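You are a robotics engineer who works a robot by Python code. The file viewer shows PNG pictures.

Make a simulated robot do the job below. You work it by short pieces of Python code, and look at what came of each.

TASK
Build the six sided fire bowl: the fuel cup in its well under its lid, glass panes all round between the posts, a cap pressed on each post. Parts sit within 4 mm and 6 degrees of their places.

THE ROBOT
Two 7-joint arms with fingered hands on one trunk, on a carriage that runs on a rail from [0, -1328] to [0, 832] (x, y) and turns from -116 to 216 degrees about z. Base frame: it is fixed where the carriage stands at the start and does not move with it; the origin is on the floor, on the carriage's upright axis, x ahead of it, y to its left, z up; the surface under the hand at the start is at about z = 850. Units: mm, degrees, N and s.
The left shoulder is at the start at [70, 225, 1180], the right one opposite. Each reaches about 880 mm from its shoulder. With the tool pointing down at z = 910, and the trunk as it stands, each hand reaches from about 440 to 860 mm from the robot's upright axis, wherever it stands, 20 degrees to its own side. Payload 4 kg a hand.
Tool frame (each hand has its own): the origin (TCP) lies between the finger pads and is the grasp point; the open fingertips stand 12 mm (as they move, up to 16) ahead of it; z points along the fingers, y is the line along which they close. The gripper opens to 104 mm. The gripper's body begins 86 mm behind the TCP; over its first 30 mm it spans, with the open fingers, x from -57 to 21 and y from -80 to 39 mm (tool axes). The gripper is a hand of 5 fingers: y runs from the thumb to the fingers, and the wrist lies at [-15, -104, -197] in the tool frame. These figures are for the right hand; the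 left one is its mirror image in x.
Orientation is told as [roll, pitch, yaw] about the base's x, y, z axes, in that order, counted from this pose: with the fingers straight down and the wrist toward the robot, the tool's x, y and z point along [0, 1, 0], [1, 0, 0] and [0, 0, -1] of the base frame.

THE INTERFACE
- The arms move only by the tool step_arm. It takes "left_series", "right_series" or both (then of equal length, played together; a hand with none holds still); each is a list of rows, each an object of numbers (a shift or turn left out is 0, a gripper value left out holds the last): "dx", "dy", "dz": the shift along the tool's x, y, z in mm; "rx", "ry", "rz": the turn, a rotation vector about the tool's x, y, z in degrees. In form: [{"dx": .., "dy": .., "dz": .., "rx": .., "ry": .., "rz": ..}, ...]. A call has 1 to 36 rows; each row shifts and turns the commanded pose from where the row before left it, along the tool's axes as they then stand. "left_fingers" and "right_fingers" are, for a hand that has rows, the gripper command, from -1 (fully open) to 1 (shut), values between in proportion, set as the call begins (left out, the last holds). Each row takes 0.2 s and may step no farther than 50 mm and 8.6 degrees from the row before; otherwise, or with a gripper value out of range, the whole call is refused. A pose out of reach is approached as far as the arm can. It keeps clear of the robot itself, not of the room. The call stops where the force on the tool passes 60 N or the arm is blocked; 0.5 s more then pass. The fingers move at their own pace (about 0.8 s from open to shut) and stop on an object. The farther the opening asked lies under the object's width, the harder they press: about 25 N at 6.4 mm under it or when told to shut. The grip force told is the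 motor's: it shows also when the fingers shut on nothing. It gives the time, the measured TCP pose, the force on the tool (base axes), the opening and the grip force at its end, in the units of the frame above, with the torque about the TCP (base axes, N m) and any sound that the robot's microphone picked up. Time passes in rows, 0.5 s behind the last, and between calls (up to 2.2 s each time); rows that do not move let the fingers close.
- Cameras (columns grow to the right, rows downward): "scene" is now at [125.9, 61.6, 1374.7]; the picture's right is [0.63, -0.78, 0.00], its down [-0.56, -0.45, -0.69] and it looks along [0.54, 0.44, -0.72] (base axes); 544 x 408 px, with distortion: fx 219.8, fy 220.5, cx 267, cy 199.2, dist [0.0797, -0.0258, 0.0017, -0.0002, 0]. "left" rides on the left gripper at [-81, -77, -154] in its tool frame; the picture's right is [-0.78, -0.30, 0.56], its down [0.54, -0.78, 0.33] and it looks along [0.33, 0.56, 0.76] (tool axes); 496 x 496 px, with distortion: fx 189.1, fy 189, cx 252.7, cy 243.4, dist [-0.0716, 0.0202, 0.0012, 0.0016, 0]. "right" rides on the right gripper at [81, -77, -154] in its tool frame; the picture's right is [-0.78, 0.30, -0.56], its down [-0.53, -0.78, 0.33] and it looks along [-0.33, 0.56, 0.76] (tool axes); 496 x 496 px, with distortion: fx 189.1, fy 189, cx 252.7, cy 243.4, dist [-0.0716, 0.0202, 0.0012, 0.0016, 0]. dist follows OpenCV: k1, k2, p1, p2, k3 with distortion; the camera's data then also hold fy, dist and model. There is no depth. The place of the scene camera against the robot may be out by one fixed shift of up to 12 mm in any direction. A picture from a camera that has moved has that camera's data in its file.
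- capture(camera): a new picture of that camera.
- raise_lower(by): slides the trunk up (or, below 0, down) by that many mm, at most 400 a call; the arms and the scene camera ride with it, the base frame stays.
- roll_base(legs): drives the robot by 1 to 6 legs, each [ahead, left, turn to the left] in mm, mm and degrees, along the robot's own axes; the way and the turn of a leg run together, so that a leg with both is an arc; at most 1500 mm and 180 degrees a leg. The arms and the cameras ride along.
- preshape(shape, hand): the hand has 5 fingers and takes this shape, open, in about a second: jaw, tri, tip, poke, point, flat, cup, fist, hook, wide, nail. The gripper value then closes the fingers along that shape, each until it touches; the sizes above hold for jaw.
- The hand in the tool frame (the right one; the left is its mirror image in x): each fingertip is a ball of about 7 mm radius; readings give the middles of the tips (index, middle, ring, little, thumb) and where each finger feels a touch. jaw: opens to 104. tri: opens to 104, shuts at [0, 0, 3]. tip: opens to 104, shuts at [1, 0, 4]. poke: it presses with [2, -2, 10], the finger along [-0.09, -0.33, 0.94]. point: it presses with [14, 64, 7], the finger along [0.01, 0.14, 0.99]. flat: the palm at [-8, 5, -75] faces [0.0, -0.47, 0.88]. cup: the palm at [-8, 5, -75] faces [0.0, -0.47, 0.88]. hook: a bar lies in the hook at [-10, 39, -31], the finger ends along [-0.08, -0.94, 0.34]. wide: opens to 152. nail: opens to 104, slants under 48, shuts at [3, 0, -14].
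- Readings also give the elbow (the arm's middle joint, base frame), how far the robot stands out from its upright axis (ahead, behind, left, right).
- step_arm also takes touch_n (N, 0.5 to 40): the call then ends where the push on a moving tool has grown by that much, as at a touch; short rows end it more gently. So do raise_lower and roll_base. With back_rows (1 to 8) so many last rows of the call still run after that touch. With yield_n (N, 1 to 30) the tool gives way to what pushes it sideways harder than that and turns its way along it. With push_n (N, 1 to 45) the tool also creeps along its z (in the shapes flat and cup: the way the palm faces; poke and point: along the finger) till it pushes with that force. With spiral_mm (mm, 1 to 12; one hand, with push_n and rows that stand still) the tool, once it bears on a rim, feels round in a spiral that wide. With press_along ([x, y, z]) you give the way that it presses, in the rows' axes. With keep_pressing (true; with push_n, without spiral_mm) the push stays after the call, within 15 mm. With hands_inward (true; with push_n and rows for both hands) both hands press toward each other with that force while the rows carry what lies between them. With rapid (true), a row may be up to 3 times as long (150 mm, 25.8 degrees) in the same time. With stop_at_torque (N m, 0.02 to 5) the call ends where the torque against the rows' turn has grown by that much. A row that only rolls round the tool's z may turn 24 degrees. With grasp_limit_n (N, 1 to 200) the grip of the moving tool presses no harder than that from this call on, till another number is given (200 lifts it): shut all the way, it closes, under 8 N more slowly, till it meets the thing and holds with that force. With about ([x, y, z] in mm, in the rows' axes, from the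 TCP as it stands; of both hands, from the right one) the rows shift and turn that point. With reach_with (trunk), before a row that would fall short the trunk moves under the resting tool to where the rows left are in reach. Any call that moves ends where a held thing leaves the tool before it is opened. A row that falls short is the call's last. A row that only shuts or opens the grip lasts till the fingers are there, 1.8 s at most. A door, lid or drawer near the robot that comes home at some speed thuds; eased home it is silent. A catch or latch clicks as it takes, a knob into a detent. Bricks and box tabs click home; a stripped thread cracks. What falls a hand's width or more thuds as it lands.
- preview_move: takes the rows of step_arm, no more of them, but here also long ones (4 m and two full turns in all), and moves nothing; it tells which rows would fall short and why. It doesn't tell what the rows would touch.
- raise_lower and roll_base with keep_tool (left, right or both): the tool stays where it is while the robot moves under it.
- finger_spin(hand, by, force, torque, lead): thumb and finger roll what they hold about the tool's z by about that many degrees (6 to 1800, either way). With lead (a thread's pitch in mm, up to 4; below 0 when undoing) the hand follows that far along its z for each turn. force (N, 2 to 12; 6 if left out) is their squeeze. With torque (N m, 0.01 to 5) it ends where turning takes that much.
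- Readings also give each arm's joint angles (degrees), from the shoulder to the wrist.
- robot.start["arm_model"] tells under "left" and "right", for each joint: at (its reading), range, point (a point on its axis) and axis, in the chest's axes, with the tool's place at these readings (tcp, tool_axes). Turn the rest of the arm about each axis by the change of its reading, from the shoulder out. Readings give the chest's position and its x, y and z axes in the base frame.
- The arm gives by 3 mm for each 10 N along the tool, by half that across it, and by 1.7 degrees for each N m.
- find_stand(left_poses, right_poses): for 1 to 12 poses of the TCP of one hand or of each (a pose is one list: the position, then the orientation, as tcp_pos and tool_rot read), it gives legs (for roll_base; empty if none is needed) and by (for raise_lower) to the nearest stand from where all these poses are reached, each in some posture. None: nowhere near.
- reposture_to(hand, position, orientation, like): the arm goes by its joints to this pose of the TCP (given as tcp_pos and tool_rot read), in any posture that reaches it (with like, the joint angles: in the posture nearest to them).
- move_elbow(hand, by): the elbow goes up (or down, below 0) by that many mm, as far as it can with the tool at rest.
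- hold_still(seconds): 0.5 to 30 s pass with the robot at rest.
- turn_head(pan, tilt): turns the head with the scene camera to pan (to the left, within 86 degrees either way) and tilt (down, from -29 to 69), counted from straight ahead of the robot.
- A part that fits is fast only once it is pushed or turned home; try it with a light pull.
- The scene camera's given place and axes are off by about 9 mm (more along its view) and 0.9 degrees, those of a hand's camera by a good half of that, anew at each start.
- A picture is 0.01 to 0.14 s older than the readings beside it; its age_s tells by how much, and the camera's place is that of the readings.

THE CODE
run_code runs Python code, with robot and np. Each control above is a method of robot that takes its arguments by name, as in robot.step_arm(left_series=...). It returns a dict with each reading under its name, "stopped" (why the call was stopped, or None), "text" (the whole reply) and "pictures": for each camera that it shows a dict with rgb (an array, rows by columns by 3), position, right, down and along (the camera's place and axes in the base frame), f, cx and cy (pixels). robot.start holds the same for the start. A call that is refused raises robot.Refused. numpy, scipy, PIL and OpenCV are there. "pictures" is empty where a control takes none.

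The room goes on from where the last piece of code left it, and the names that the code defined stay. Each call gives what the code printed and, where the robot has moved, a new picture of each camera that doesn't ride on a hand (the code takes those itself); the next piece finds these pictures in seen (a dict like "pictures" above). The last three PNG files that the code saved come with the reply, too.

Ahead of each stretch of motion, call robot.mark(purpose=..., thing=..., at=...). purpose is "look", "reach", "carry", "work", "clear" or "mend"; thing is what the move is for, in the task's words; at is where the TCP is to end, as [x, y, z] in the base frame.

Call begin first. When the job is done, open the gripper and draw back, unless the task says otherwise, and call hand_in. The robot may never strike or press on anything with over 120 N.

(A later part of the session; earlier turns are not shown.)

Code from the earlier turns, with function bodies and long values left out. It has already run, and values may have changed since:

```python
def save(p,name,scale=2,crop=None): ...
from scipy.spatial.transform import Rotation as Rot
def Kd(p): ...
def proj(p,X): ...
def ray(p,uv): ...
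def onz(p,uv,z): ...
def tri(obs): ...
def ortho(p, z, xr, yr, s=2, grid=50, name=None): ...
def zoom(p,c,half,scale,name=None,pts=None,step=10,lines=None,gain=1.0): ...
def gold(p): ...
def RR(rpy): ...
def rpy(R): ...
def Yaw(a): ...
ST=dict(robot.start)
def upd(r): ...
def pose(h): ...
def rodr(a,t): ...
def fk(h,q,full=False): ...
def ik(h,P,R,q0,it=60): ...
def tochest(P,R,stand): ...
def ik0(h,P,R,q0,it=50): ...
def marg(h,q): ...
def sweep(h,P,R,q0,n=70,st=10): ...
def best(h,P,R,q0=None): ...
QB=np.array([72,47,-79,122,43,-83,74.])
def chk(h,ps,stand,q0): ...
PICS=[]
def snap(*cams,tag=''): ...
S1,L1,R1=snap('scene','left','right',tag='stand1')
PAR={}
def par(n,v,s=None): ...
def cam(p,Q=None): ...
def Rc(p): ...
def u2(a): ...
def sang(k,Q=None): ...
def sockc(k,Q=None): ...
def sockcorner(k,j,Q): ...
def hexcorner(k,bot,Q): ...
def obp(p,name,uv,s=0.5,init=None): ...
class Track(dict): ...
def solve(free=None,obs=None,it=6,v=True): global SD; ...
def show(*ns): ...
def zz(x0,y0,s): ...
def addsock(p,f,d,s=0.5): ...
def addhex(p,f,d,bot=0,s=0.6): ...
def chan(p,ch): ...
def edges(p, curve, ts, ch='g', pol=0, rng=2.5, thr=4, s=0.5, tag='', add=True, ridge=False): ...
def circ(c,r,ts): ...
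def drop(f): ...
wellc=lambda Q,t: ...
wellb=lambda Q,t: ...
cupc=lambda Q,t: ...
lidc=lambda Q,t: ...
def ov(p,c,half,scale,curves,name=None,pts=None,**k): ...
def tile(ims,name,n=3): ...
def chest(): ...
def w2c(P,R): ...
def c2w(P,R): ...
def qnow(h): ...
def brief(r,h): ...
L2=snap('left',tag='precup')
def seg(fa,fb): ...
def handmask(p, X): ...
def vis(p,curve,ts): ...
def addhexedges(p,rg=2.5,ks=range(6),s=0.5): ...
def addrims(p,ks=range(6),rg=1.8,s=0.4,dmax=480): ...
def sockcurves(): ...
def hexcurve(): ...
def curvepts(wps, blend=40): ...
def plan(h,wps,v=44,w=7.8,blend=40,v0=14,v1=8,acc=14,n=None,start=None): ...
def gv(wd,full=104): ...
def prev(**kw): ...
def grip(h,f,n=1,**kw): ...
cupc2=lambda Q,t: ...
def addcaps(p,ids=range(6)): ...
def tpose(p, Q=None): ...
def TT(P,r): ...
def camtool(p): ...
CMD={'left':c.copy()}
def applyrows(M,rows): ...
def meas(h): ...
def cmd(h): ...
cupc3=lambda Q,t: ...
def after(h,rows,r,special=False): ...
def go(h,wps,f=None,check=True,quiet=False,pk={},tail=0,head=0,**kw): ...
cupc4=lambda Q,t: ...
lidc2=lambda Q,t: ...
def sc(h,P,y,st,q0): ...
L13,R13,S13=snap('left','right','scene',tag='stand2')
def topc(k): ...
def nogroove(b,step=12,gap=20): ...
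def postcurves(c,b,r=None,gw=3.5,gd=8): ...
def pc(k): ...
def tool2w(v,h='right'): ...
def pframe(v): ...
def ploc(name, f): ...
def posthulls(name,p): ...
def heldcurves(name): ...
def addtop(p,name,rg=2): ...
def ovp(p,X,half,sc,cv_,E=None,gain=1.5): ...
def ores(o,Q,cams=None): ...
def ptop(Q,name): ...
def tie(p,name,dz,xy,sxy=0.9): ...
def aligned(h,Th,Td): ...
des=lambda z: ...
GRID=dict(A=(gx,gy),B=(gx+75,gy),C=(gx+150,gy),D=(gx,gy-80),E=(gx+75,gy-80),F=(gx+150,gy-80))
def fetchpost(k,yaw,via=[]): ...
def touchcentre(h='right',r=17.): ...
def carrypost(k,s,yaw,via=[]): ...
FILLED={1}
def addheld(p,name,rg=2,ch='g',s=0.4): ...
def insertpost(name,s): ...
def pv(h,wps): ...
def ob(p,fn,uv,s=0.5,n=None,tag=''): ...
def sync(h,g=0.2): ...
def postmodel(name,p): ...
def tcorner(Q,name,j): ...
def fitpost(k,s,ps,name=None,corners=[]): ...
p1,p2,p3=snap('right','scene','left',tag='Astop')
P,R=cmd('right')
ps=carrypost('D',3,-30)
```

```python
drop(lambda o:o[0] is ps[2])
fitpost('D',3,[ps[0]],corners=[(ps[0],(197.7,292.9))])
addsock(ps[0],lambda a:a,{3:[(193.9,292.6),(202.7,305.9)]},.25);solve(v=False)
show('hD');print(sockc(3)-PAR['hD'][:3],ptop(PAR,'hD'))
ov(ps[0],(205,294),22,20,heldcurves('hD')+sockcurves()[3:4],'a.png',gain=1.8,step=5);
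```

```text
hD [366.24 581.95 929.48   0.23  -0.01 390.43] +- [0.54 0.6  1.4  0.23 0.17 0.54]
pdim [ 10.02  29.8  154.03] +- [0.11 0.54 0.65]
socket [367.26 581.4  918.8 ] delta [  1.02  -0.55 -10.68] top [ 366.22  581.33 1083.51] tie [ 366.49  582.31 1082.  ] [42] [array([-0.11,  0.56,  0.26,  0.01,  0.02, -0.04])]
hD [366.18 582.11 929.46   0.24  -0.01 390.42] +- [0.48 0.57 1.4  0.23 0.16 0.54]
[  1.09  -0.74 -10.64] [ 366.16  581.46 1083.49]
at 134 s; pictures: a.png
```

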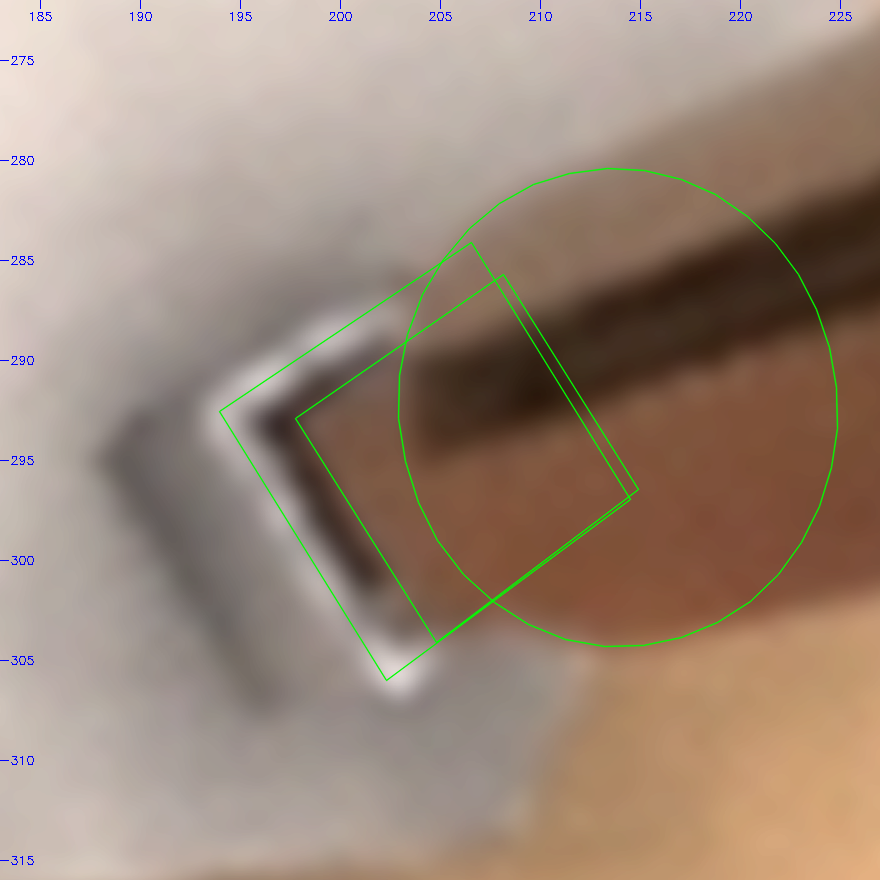

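```python
par('hD2',[366.7,582.0,928.8,0.15,0,390.2])
r=insertpost('hD2',3)
if ST['right_tcp_pos'][2]<1026.5:
    FILLED.add(3);P,R=cmd('right')
    robot.mark(purpose='clear',thing='post',at=[420,270,1020])
    go('right',[([P[0],P[1],P[2]+22],R)],f=gv(58),head=2,quiet=True,pk=dict(v0=8,v1=14))
    go('right',[([P[0],P[1],1105],-30),([400,380,1095],-10),([420,270,1020],0)],pk=dict(blend=[35,70]));sync('right')
    R24,L24,S24=snap('right','left','scene',tag='postsdone')
    save(R24,'r.png',2.5);save(L24,'l.png',2.5);zoom(S24,(240,200),(120,75),6,'s.png');
```

```text
t 136.5 stop: stopped in row 11 (right hand): the force on the tool changed by as much as was asked; the commanded pose now lies on the row's line, as far along as the tool got | right [368.7, 580.8, 1022.0] [-0.1, -0.2, -29.9] F [0.1, 0.3, 1.2] T [-0.03, -0.03, -0.05] w 20.6 g 24.8
    right_fingertips: [[7.8, 18.1, 3.7], [-9.2, 19.4, 4.2], [-25.2, -3.8, -65.3], [-37.0, -5.9, -71.6], [-0.2, -21.3, 2.6]]
    right_touch: [[7.1, 14.4, 4.2], [-6.2, 15.2, 4.0], -, -, [-0.9, -18.0, 3.3]]
    right_joint angles: [81.9, 17.4, -126.2, 126.8, -140.5, 98.0, -28.8]
    right joints allow a turn about the tool's z of: [260.0, -40.0]
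    stopped in row 11 (right hand): the force on the tool changed by as much as was asked; the commanded pose now lies on the row's line, as far along as the tool got
    meas-cmd [ 0.47 -0.29  0.  ] [-0.   -0.1   0.29]
t 141.7 stop: None | right [419.3, 269.6, 1018.5] [0.1, -0.1, 0.0] F [-0.1, -0.3, -0.6] T [0.0, -0.03, -0.01] w 59.0 g 0.1
    right_fingertips: [[8.0, 36.3, 4.4], [-8.6, 35.5, 4.3], [-25.6, -7.2, -55.0], [-35.9, -9.7, -62.8], [0.1, -36.6, 2.6]]
    right_joint angles: [82.3, 86.8, -122.6, 117.7, -155.3, 31.9, -109.9]
    right joints allow a turn about the tool's z of: [320.0, -10.0]
    meas-cmd [-0.7 -0.4 -1.5] [ 0.1 -0.1  0. ]
at 142 s; pictures: scene, r.png, l.png, s.png
```

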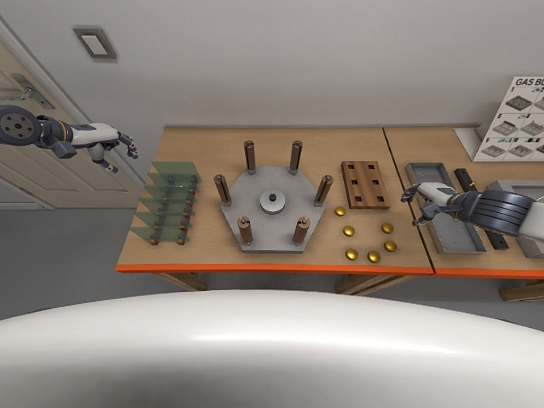

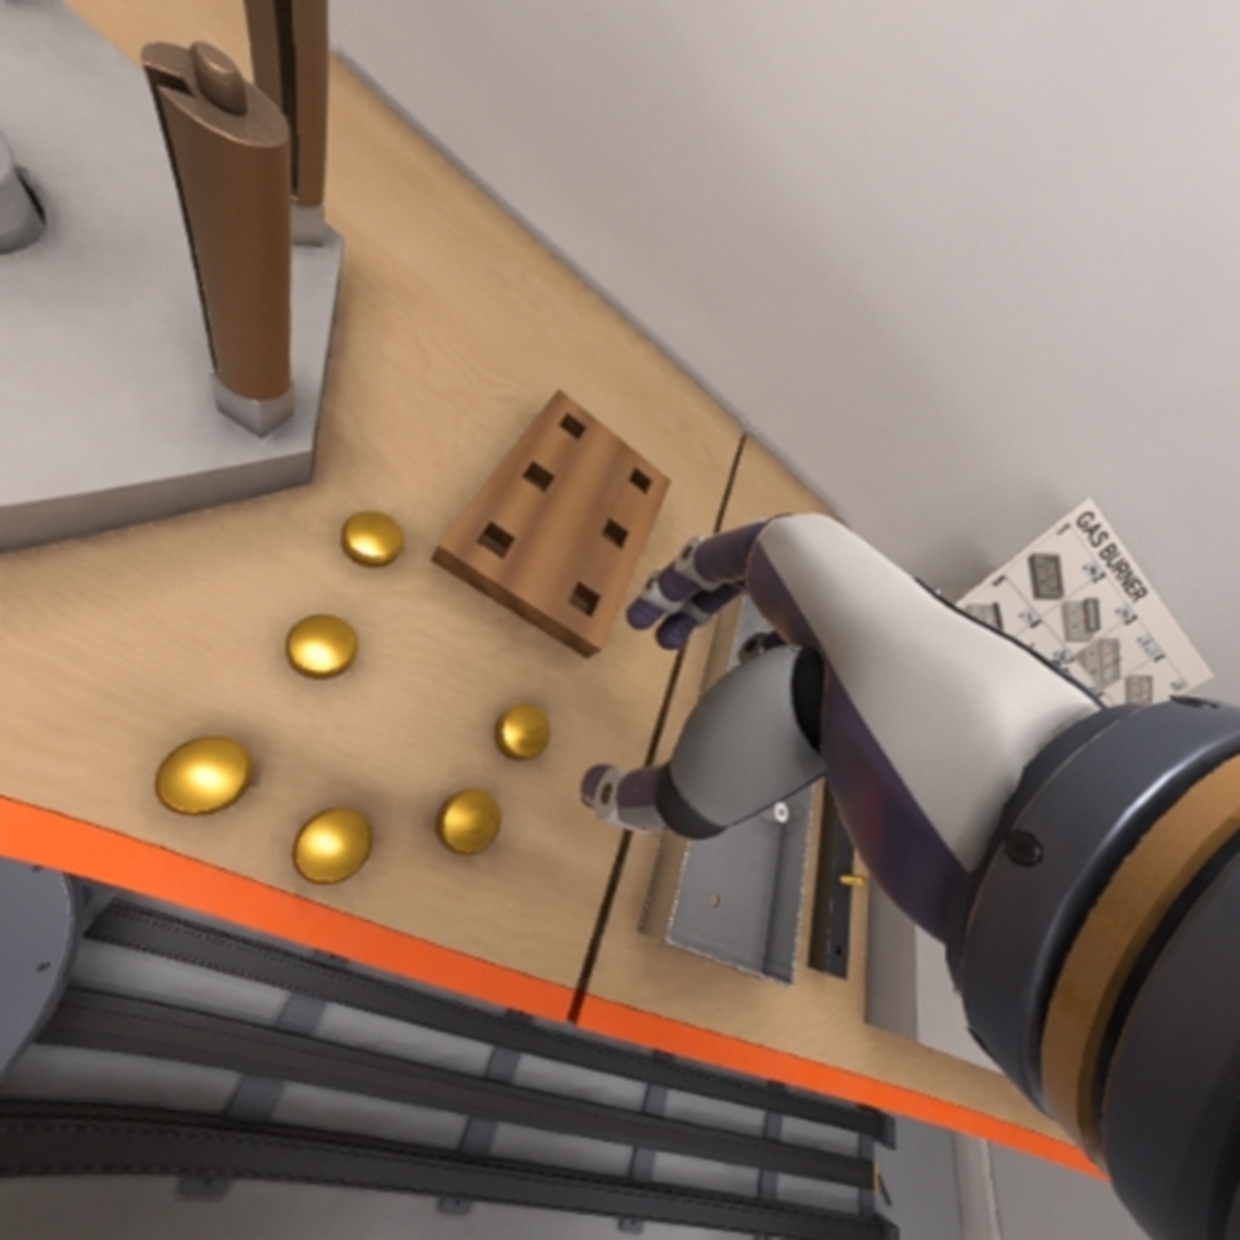

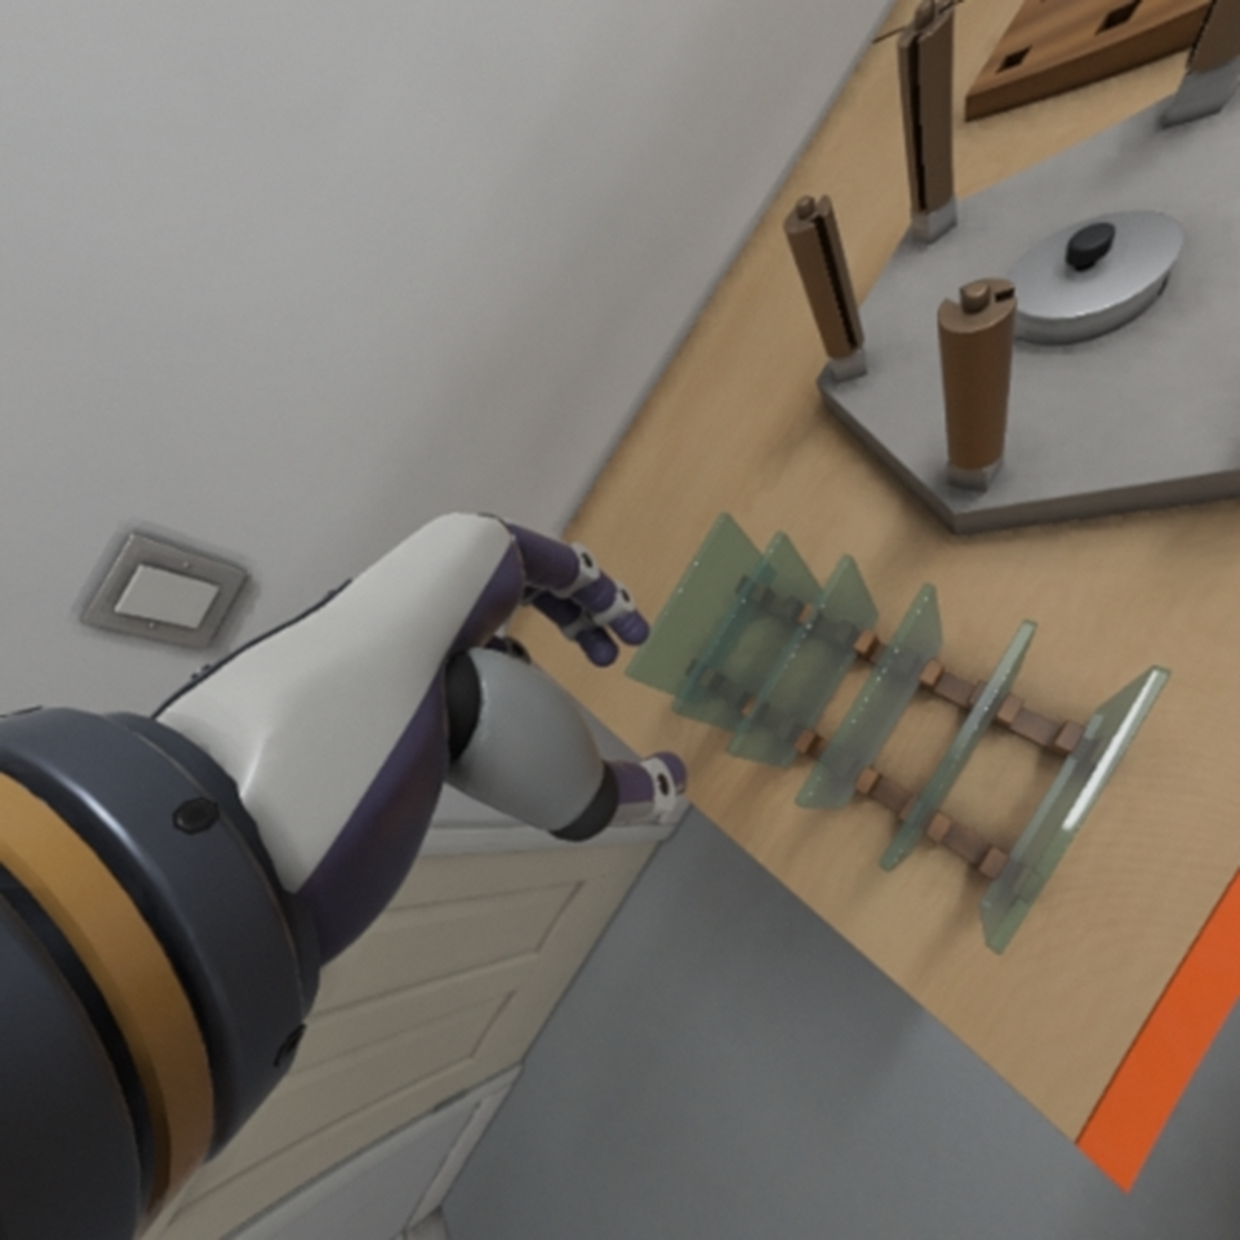

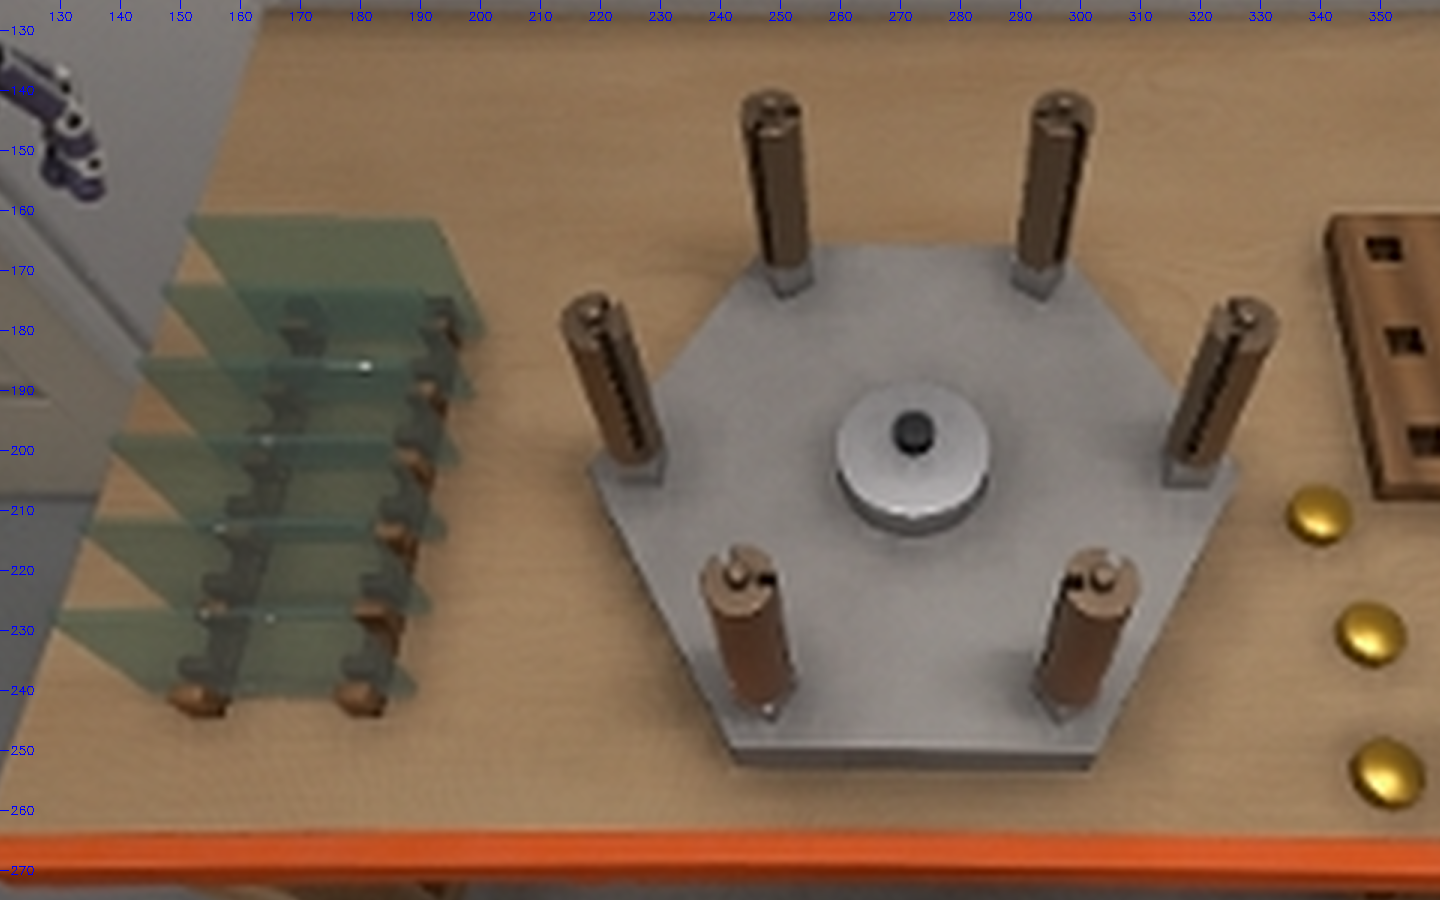

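```python
zoom(L24,(358,292),(116,96),6.2,'a.png',gain=1.3)
zoom(L2,(210,440),(65,56),10,'b.png',gain=1.4)
zoom(S1,(197,187),(56,52),11,'c.png',gain=1.3);
```

```text
at 142 s; pictures: a.png, b.png, c.png
```

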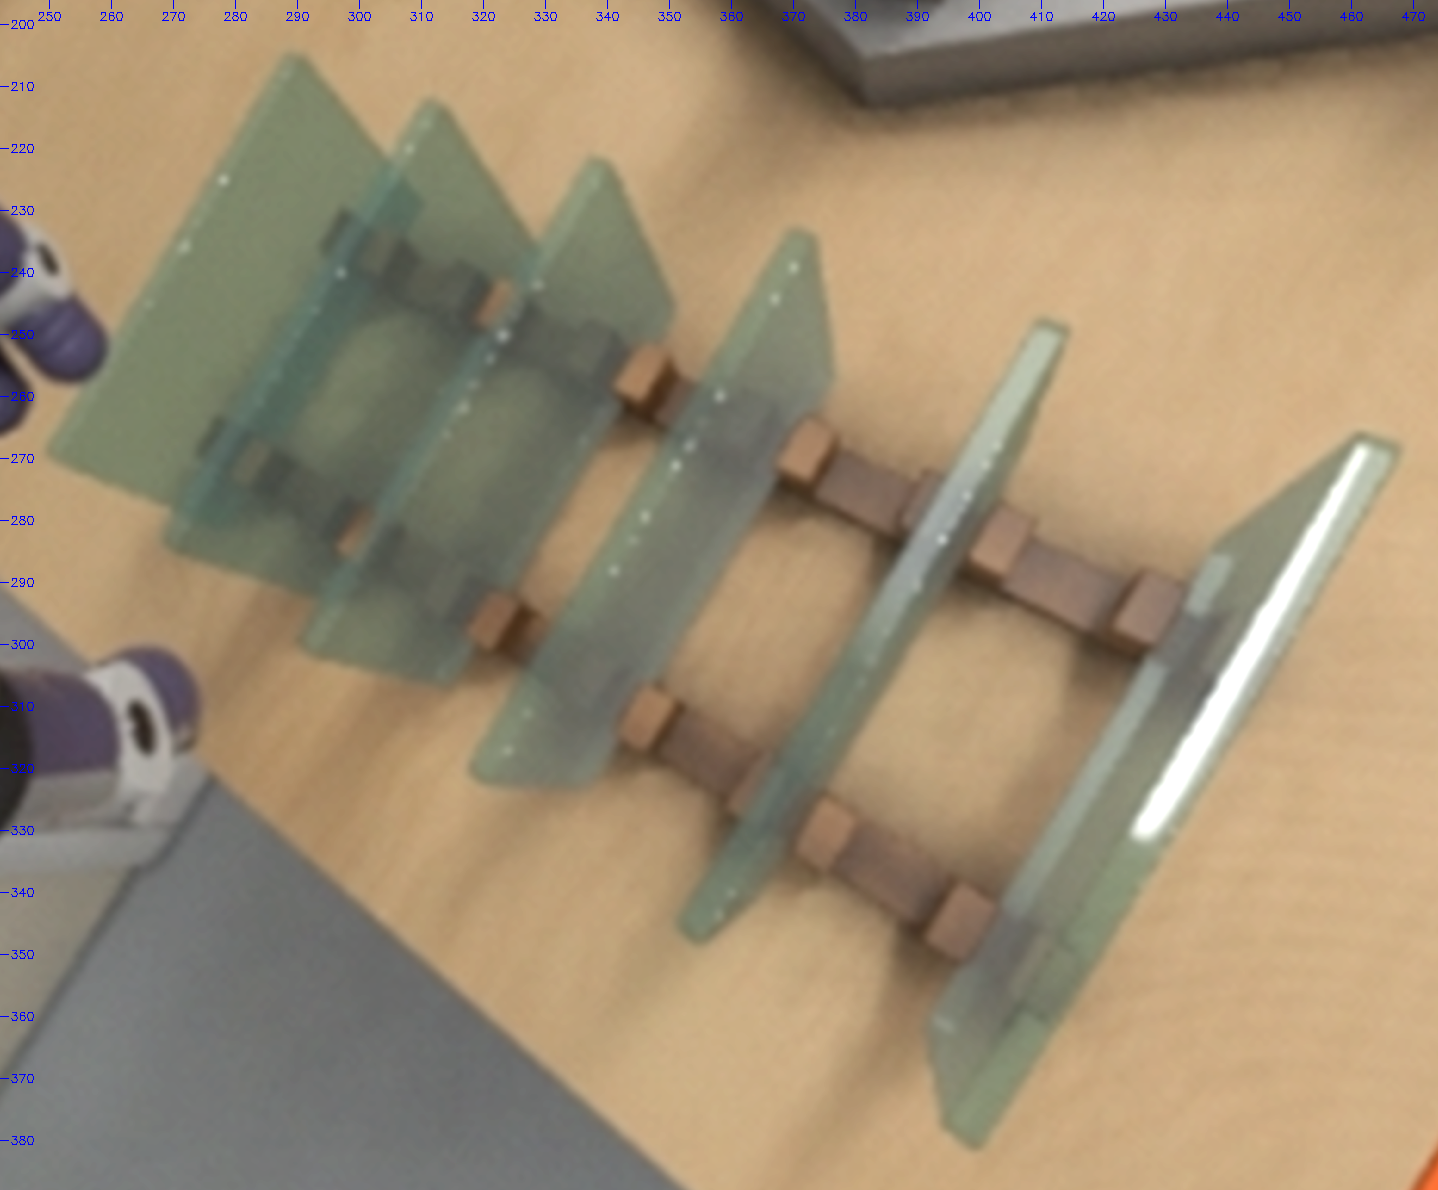

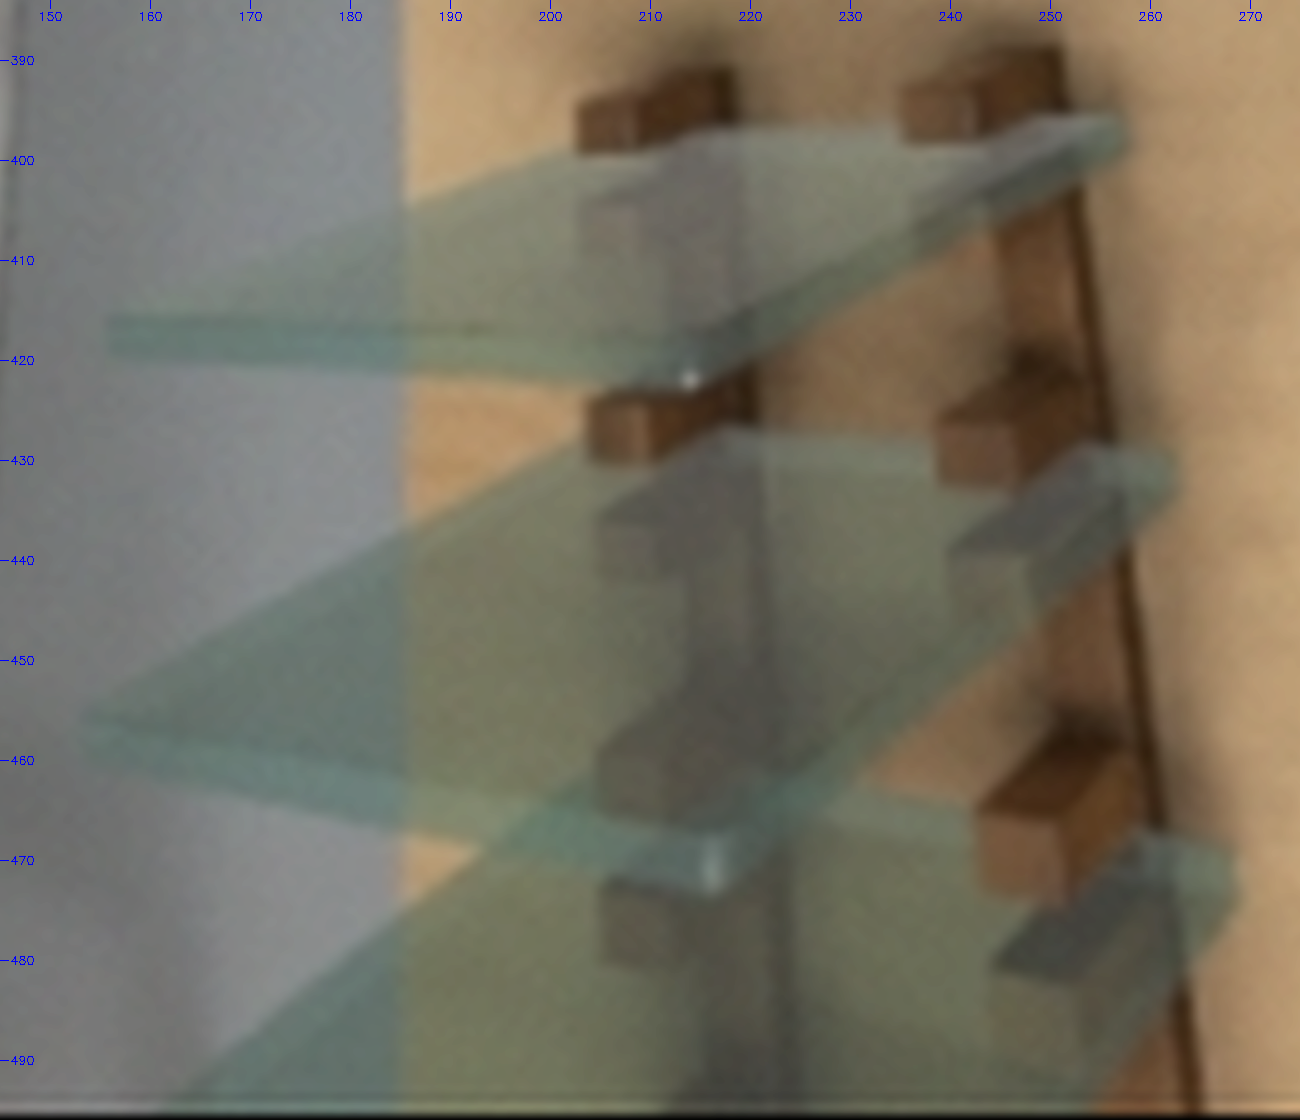

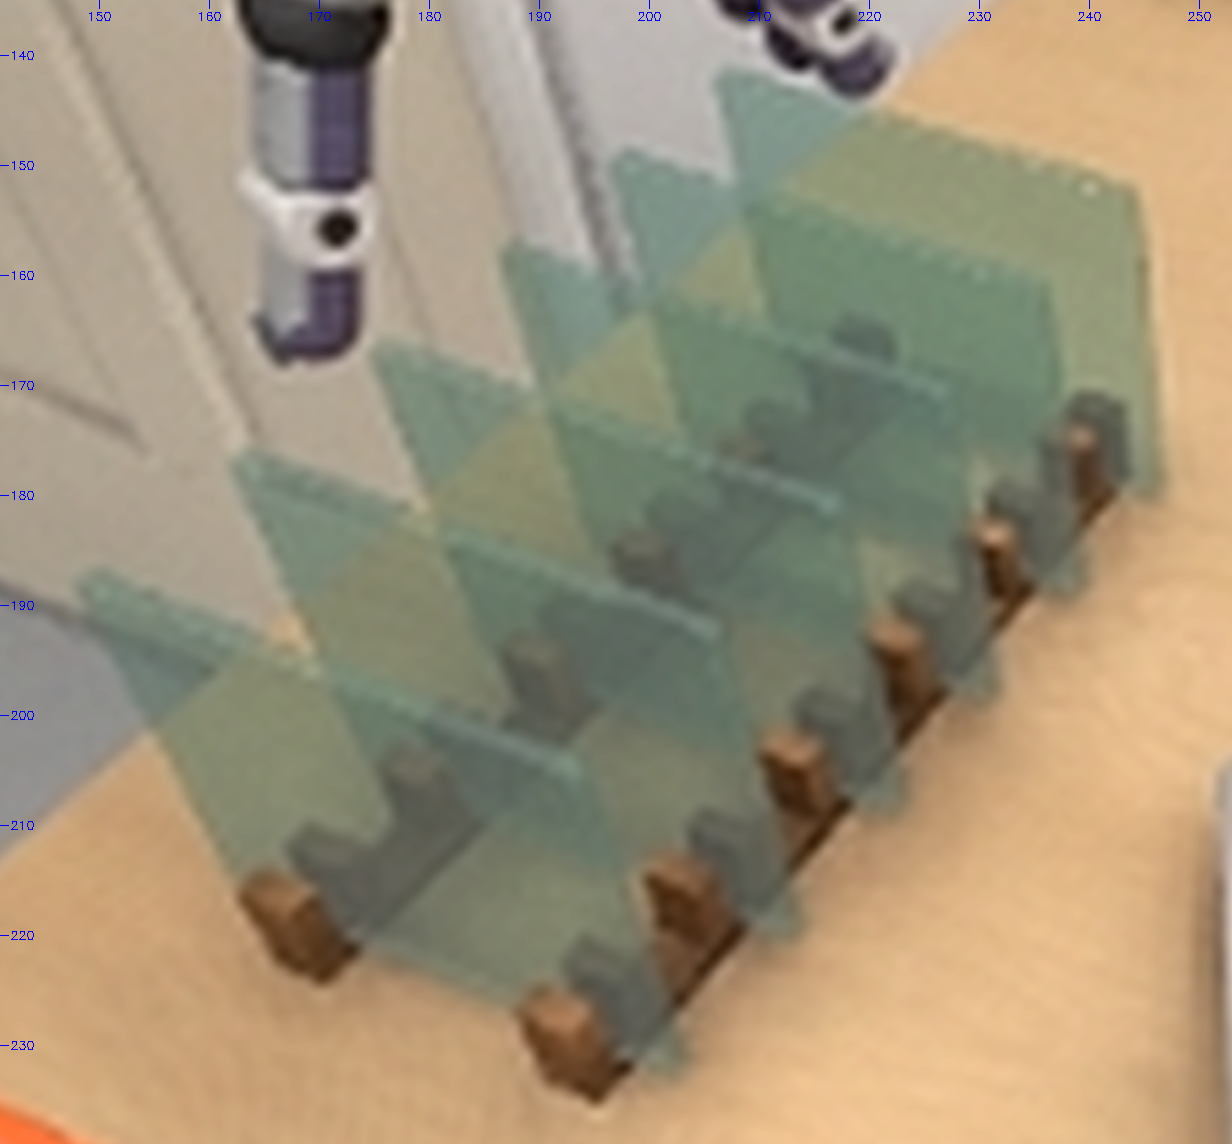

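```python
par('gdim',[142,115,5],[10,15,1]);par('gz',[858])
for i in range(6):par('g%d'%i,[400+53*i,1010,0,0],[30,30,1.5,1.5])
def gpt(Q,i,side,top,face=0):
    g=Q['g%d'%i];d=Q['gdim'];R=Rot.from_rotvec(np.radians([0,g[2],g[3]])).as_matrix()
    return np.array([g[0],g[1],Q['gz'][0]])+R@np.array([face*d[2]/2,side*d[0]/2,top*d[1]])
def addg(p,f,lst,s=.6):
    for i,side,top,c in lst:ob(p,lambda Q,i=i,side=side,top=top:gpt(Q,i,side,top),f(c),s,tag='gpt')
drop(lambda o:o[5]=='gpt')
addg(L24,zz(242,196,6.2),[(5,-1,1,(293,55)),(5,1,1,(50,455)),(4,-1,1,(434,100)),(4,1,1,(166,542)),(3,-1,1,(600,159)),(3,1,1,(303,650)),(2,-1,1,(803,232)),(2,1,1,(477,777)),(1,-1,1,(1053,325)),(1,1,1,(688,937)),(0,-1,1,(1380,440)),(0,1,1,(961,1140)),(0,-1,0,(1224,550)),(0,1,0,(937,1024)),(2,-1,0,(828,376)),(3,-1,0,(670,308))],.5)
addg(L2,zz(145,384,10),[(5,1,1,(105,335)),(5,-1,1,(692,366)),(5,-1,0,(1128,135)),(4,1,1,(85,735)),(4,-1,1,(715,865)),(4,-1,0,(1178,475))])
addg(S1,zz(141,135,11),[(0,1,1,(82,578)),(0,-1,1,(578,770)),(1,1,1,(240,458)),(1,-1,1,(718,632)),(2,1,1,(378,345)),(2,-1,1,(838,503)),(3,1,1,(508,243)),(3,-1,1,(952,392)),(4,1,1,(618,151)),(4,-1,1,(1050,285)),(5,1,1,(722,72)),(5,-1,1,(1138,188)),(5,-1,0,(1160,495))])
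addhexedges(L24,2,ks=(0,1));solve()
show('gdim','gz',*['g%d'%i for i in range(6)],'m_left','hex','sock')
def gcurves(i): return [seg(lambda Q,a=a:gpt(Q,i,*a),lambda Q,b=b:gpt(Q,i,*b))(PAR,np.linspace(0,1,8)) for fc in(1,-1) for a,b in(((1,1,fc),(-1,1,fc)),((-1,1,fc),(-1,0,fc)),((-1,0,fc),(1,0,fc)),((1,0,fc),(1,1,fc)))]
ov(L24,(358,292),(116,96),6.2,sum([gcurves(i) for i in range(6)],[]),'a.png',gain=1.3);
```

```text
rms 0.63 n 2897
gdim [144.57 116.09   5.  ] +- [0.48 1.16 1.  ]
gz [857.87] +- [1.73]
g0 [ 381.01 1024.24   -0.29    0.07] +- [0.89 0.68 0.28 0.2 ]
g1 [ 430.68 1024.34   -0.12    0.06] +- [3.11 0.71 1.49 0.29]
g2 [ 479.79 1023.93    0.34    0.03] +- [1.14 0.7  0.5  0.35]
g3 [ 530.66 1023.86    0.13   -0.18] +- [1.28 0.73 0.59 0.42]
g4 [ 580.38 1023.53    0.16   -0.21] +- [1.09 0.72 0.47 0.29]
g5 [ 630.51 1023.85    0.15   -0.23] +- [1.11 0.75 0.5  0.35]
m_left [-0.65  1.39  2.92  0.31  0.12  0.32] +- [0.8  0.65 1.02 0.06 0.06 0.06]
hex [510.16 663.84  -0.02] +- [0.37 0.37 0.05]
sock [164.95  12.32 918.83] +- [0.13 0.03 1.22]
at 142 s; pictures: a.png
```

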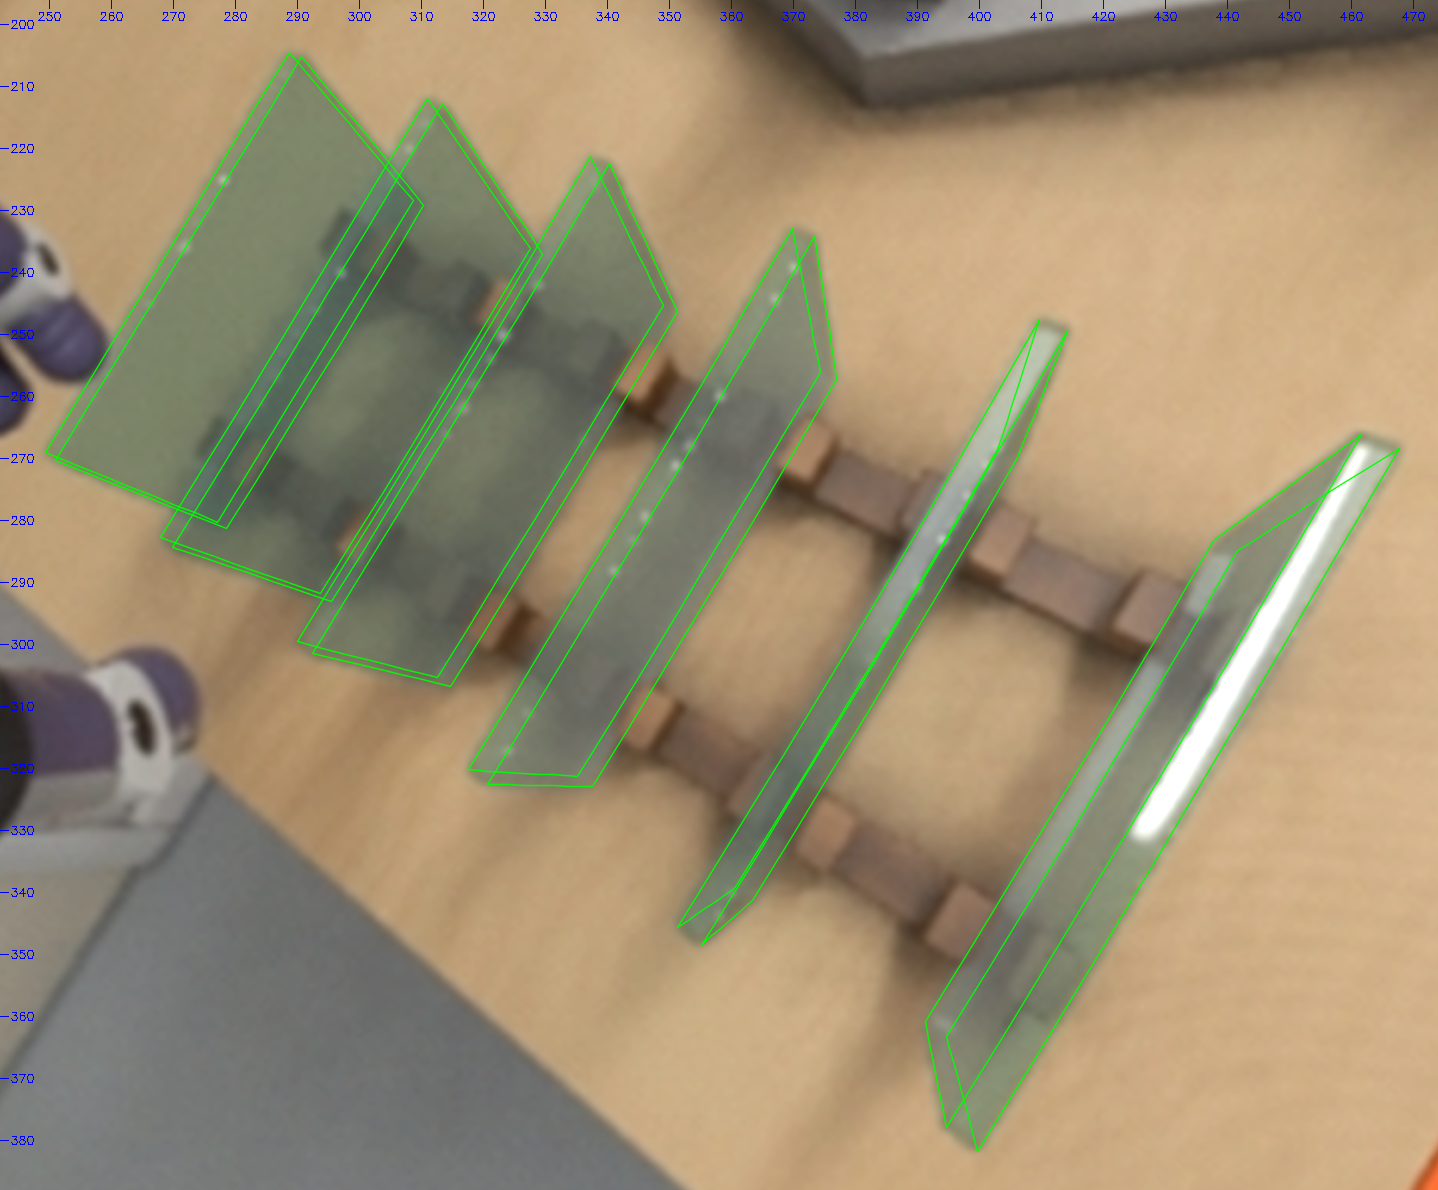

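```python
def emid(e): return 0.5*(sockc((e-1)%6)+sockc(e))
EY={0:0,1:60,2:-60,3:0,4:60,5:-60}
CMD['left']=TT(np.mean([p['st']['left_tcp_pos'] for p in PICS if p['cam']=='left' and p['id']>=L13['id']],0),np.mean([p['st']['left_tool_rot'] for p in PICS if p['cam']=='left' and p['id']>=L13['id']],0));print(cmd('left')[0],rpy(cmd('left')[1]))
for e in range(6):
    m=emid(e);print(e,m)
    pv('left',[([430,1024,1050],0),([430,1024,959],0),([430,1024,1170],0),([m[0],m[1],1170],EY[e]),([m[0],m[1],1020],EY[e])])
    print('   margins',[round(best('left',*w2c([m[0],m[1],z],Yaw(EY[e])),QB)[0]) for z in(1170,1100,1025)])
```

```text
[ 520.28 1080.39 1109.82] [ -0.2    0.2  -30.22]
0 [653.   663.79 918.83]
every row is in reach
   margins [38, 37, 34]
1 [581.62 787.52 918.83]
every row is in reach
   margins [25, 26, 27]
2 [438.78 787.57 918.83]
every row is in reach
   margins [17, 21, 28]
3 [367.31 663.89 918.83]
left hand would fall short: row 4 (row 4: joint 4 at its end (1 is at the shoulder); short by 251.0 mm and 0.0 degrees; another posture of the arm reaches the last pose; with reach_with the robot looks for a place from which the rows are in reach)
   margins [10, 14, 21]
4 [438.69 540.15 918.83]
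every row is in reach
   margins [4, 4, 4]
5 [581.54 540.1  918.83]
every row is in reach
   margins [32, 31, 29]
at 142 s; pictures: scene
```

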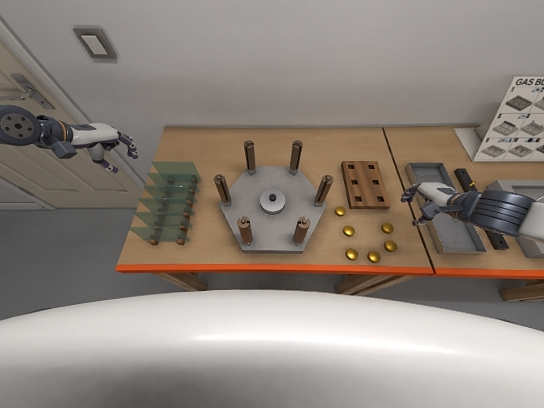

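```python
GX=[380.5+50*i for i in range(6)];GY=1024.0;GZP=959.
robot.mark(purpose='reach',thing='glass pane',at=[GX[0],GY,GZP])
go('left',[([GX[0],GY,1040],0),([GX[0],GY,GZP],0)],f=gv(26),pk=dict(blend=45,v1=5,acc=11));sync('left')
L25=snap('left',tag='preg0')
ov(L25,(280,290),(130,100),5.3,gcurves(0)+gcurves(1),'a.png',gain=1.3);
```

```text
t 143.8 stop: None | left [381.6, 1023.9, 958.1] [-0.1, 0.2, -0.2] F [0.6, -0.6, -1.0] T [-0.02, 0.01, 0.01] w 27.2 g 0.0
    left_fingertips: [[-8.3, 20.3, 3.8], [8.8, 19.9, 4.1], [24.3, -6.5, -54.8], [36.9, -8.5, -61.9], [-0.2, -21.0, 3.6]]
    left_joint angles: [66.1, 79.0, -121.5, 120.7, -2.6, -40.6, 98.0]
    left joints allow a turn about the tool's z of: [40.0, -120.0]
    meas-cmd [ 1.1 -0.1 -0.9] [-0.1  0.2 -0.2]
at 144 s; pictures: scene, a.png
```

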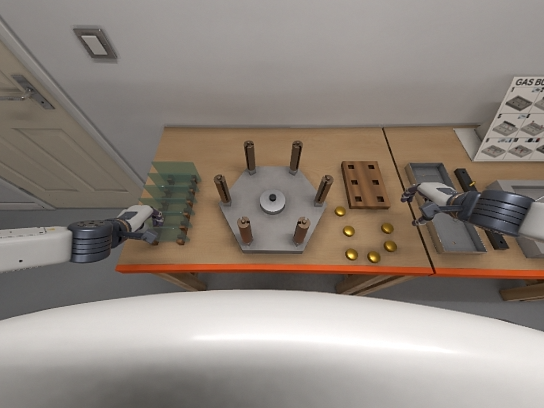

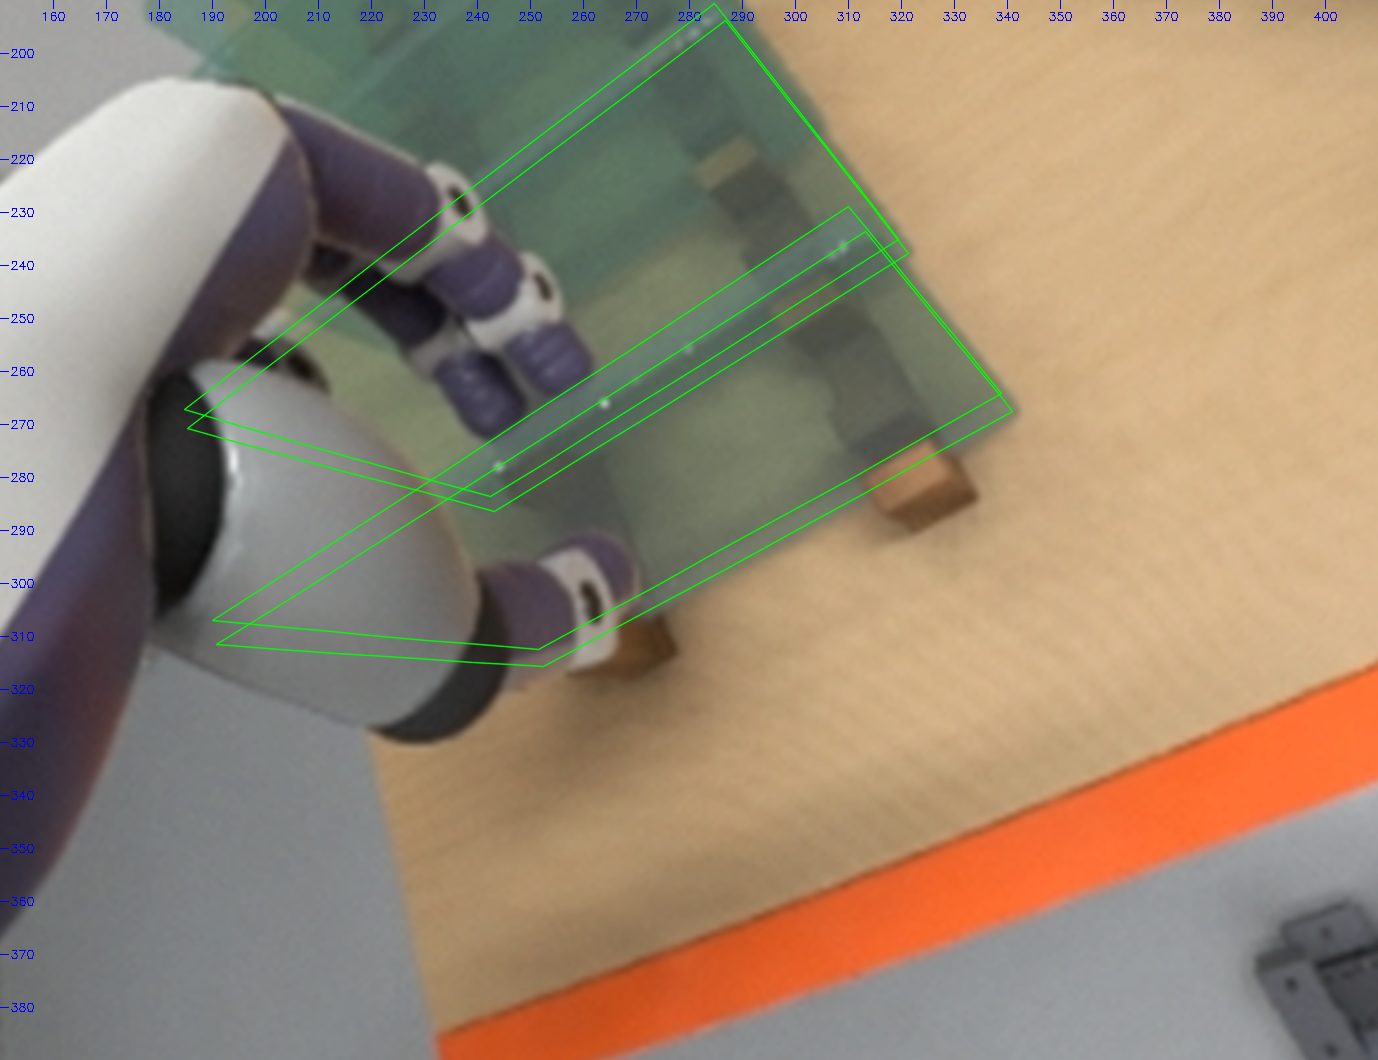

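```python
GRIPG={}
def carrypane(i,e,via=[],zh=1153):
    grip('left',1.0,grasp_limit_n=25);P,R=cmd('left');GRIPG[i]=(CMD['left'].copy(),snap('left',tag='gripg%d'%i));m=emid(e)
    robot.mark(purpose='carry',thing='glass pane',at=[m[0],m[1],1026])
    go('left',[([P[0],P[1],1185],0)]+via+[([m[0],m[1],1185],EY[e]),([m[0],m[1],zh],EY[e])],pk=dict(blend=[70]+[70]*len(via)+[20],v0=7,acc=9));sync('left')
    return snap('left','scene','right',tag='hoverg%d'%i)
def ptopc(k): return sockc(k)+[0,0,124.5]
def instcurves(k): return postcurves(ptopc(k),sang(k)+180,gw=3.4,gd=8.5)
ps=carrypane(0,0)
ov(ps[0],(295,280),(75,65),9,instcurves(0)+instcurves(5),'a.png',gain=1.3);zoom(GRIPG[0][1],(295,280),(75,65),9,'b.png',gain=1.3);ov(ps[1],emid(0)+[0,0,130],45,10,[],'c.png');
```

```text
t 145.3 stop: None | left [381.4, 1024.2, 957.0] [0.0, 0.2, -0.2] F [0.3, -0.4, 0.5] T [-0.04, 0.0, 0.0] w 3.0 g 24.5
    left_mean force: [0.02, -0.01, 0.26]
    left_fingertips: [[-7.5, 5.9, 4.1], [10.1, 6.2, 3.2], [24.3, -6.9, -58.4], [36.5, -8.4, -64.9], [-0.3, -8.9, 1.9]]
    left_touch: [[-7.4, 1.6, 4.2], [10.6, 2.1, 2.8], -, -, [-0.2, -3.7, 2.1]]
    left_joint angles: [66.1, 78.9, -121.6, 120.7, -2.7, -40.7, 98.1]
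    left joints allow a turn about the tool's z of: [40.0, -120.0]
t 149.9 stop: None | left [653.1, 664.4, 1152.7] [0.1, -0.1, -0.3] F [0.1, 0.2, -2.4] T [0.02, -0.02, 0.03] w 0.4 g 25.4
    left_fingertips: [[-7.5, 5.9, 4.1], [8.2, 5.0, 2.9], [24.3, -4.0, -65.4], [37.2, -5.1, -71.7], [-1.1, -9.4, 2.3]]
    left_touch: [[-8.0, 2.7, 3.2], [8.0, 2.2, 3.4], -, -, [-1.6, -4.1, 2.6]]
    left_joint angles: [85.8, 14.6, -96.0, 80.7, 50.9, -70.3, 75.9]
    left joints allow a turn about the tool's z of: [110.0, -80.0]
    meas-cmd [ 0.09  0.61 -0.3 ] [ 0.1 -0.1 -0.3]
at 150 s; pictures: scene, a.png, b.png, c.png
```

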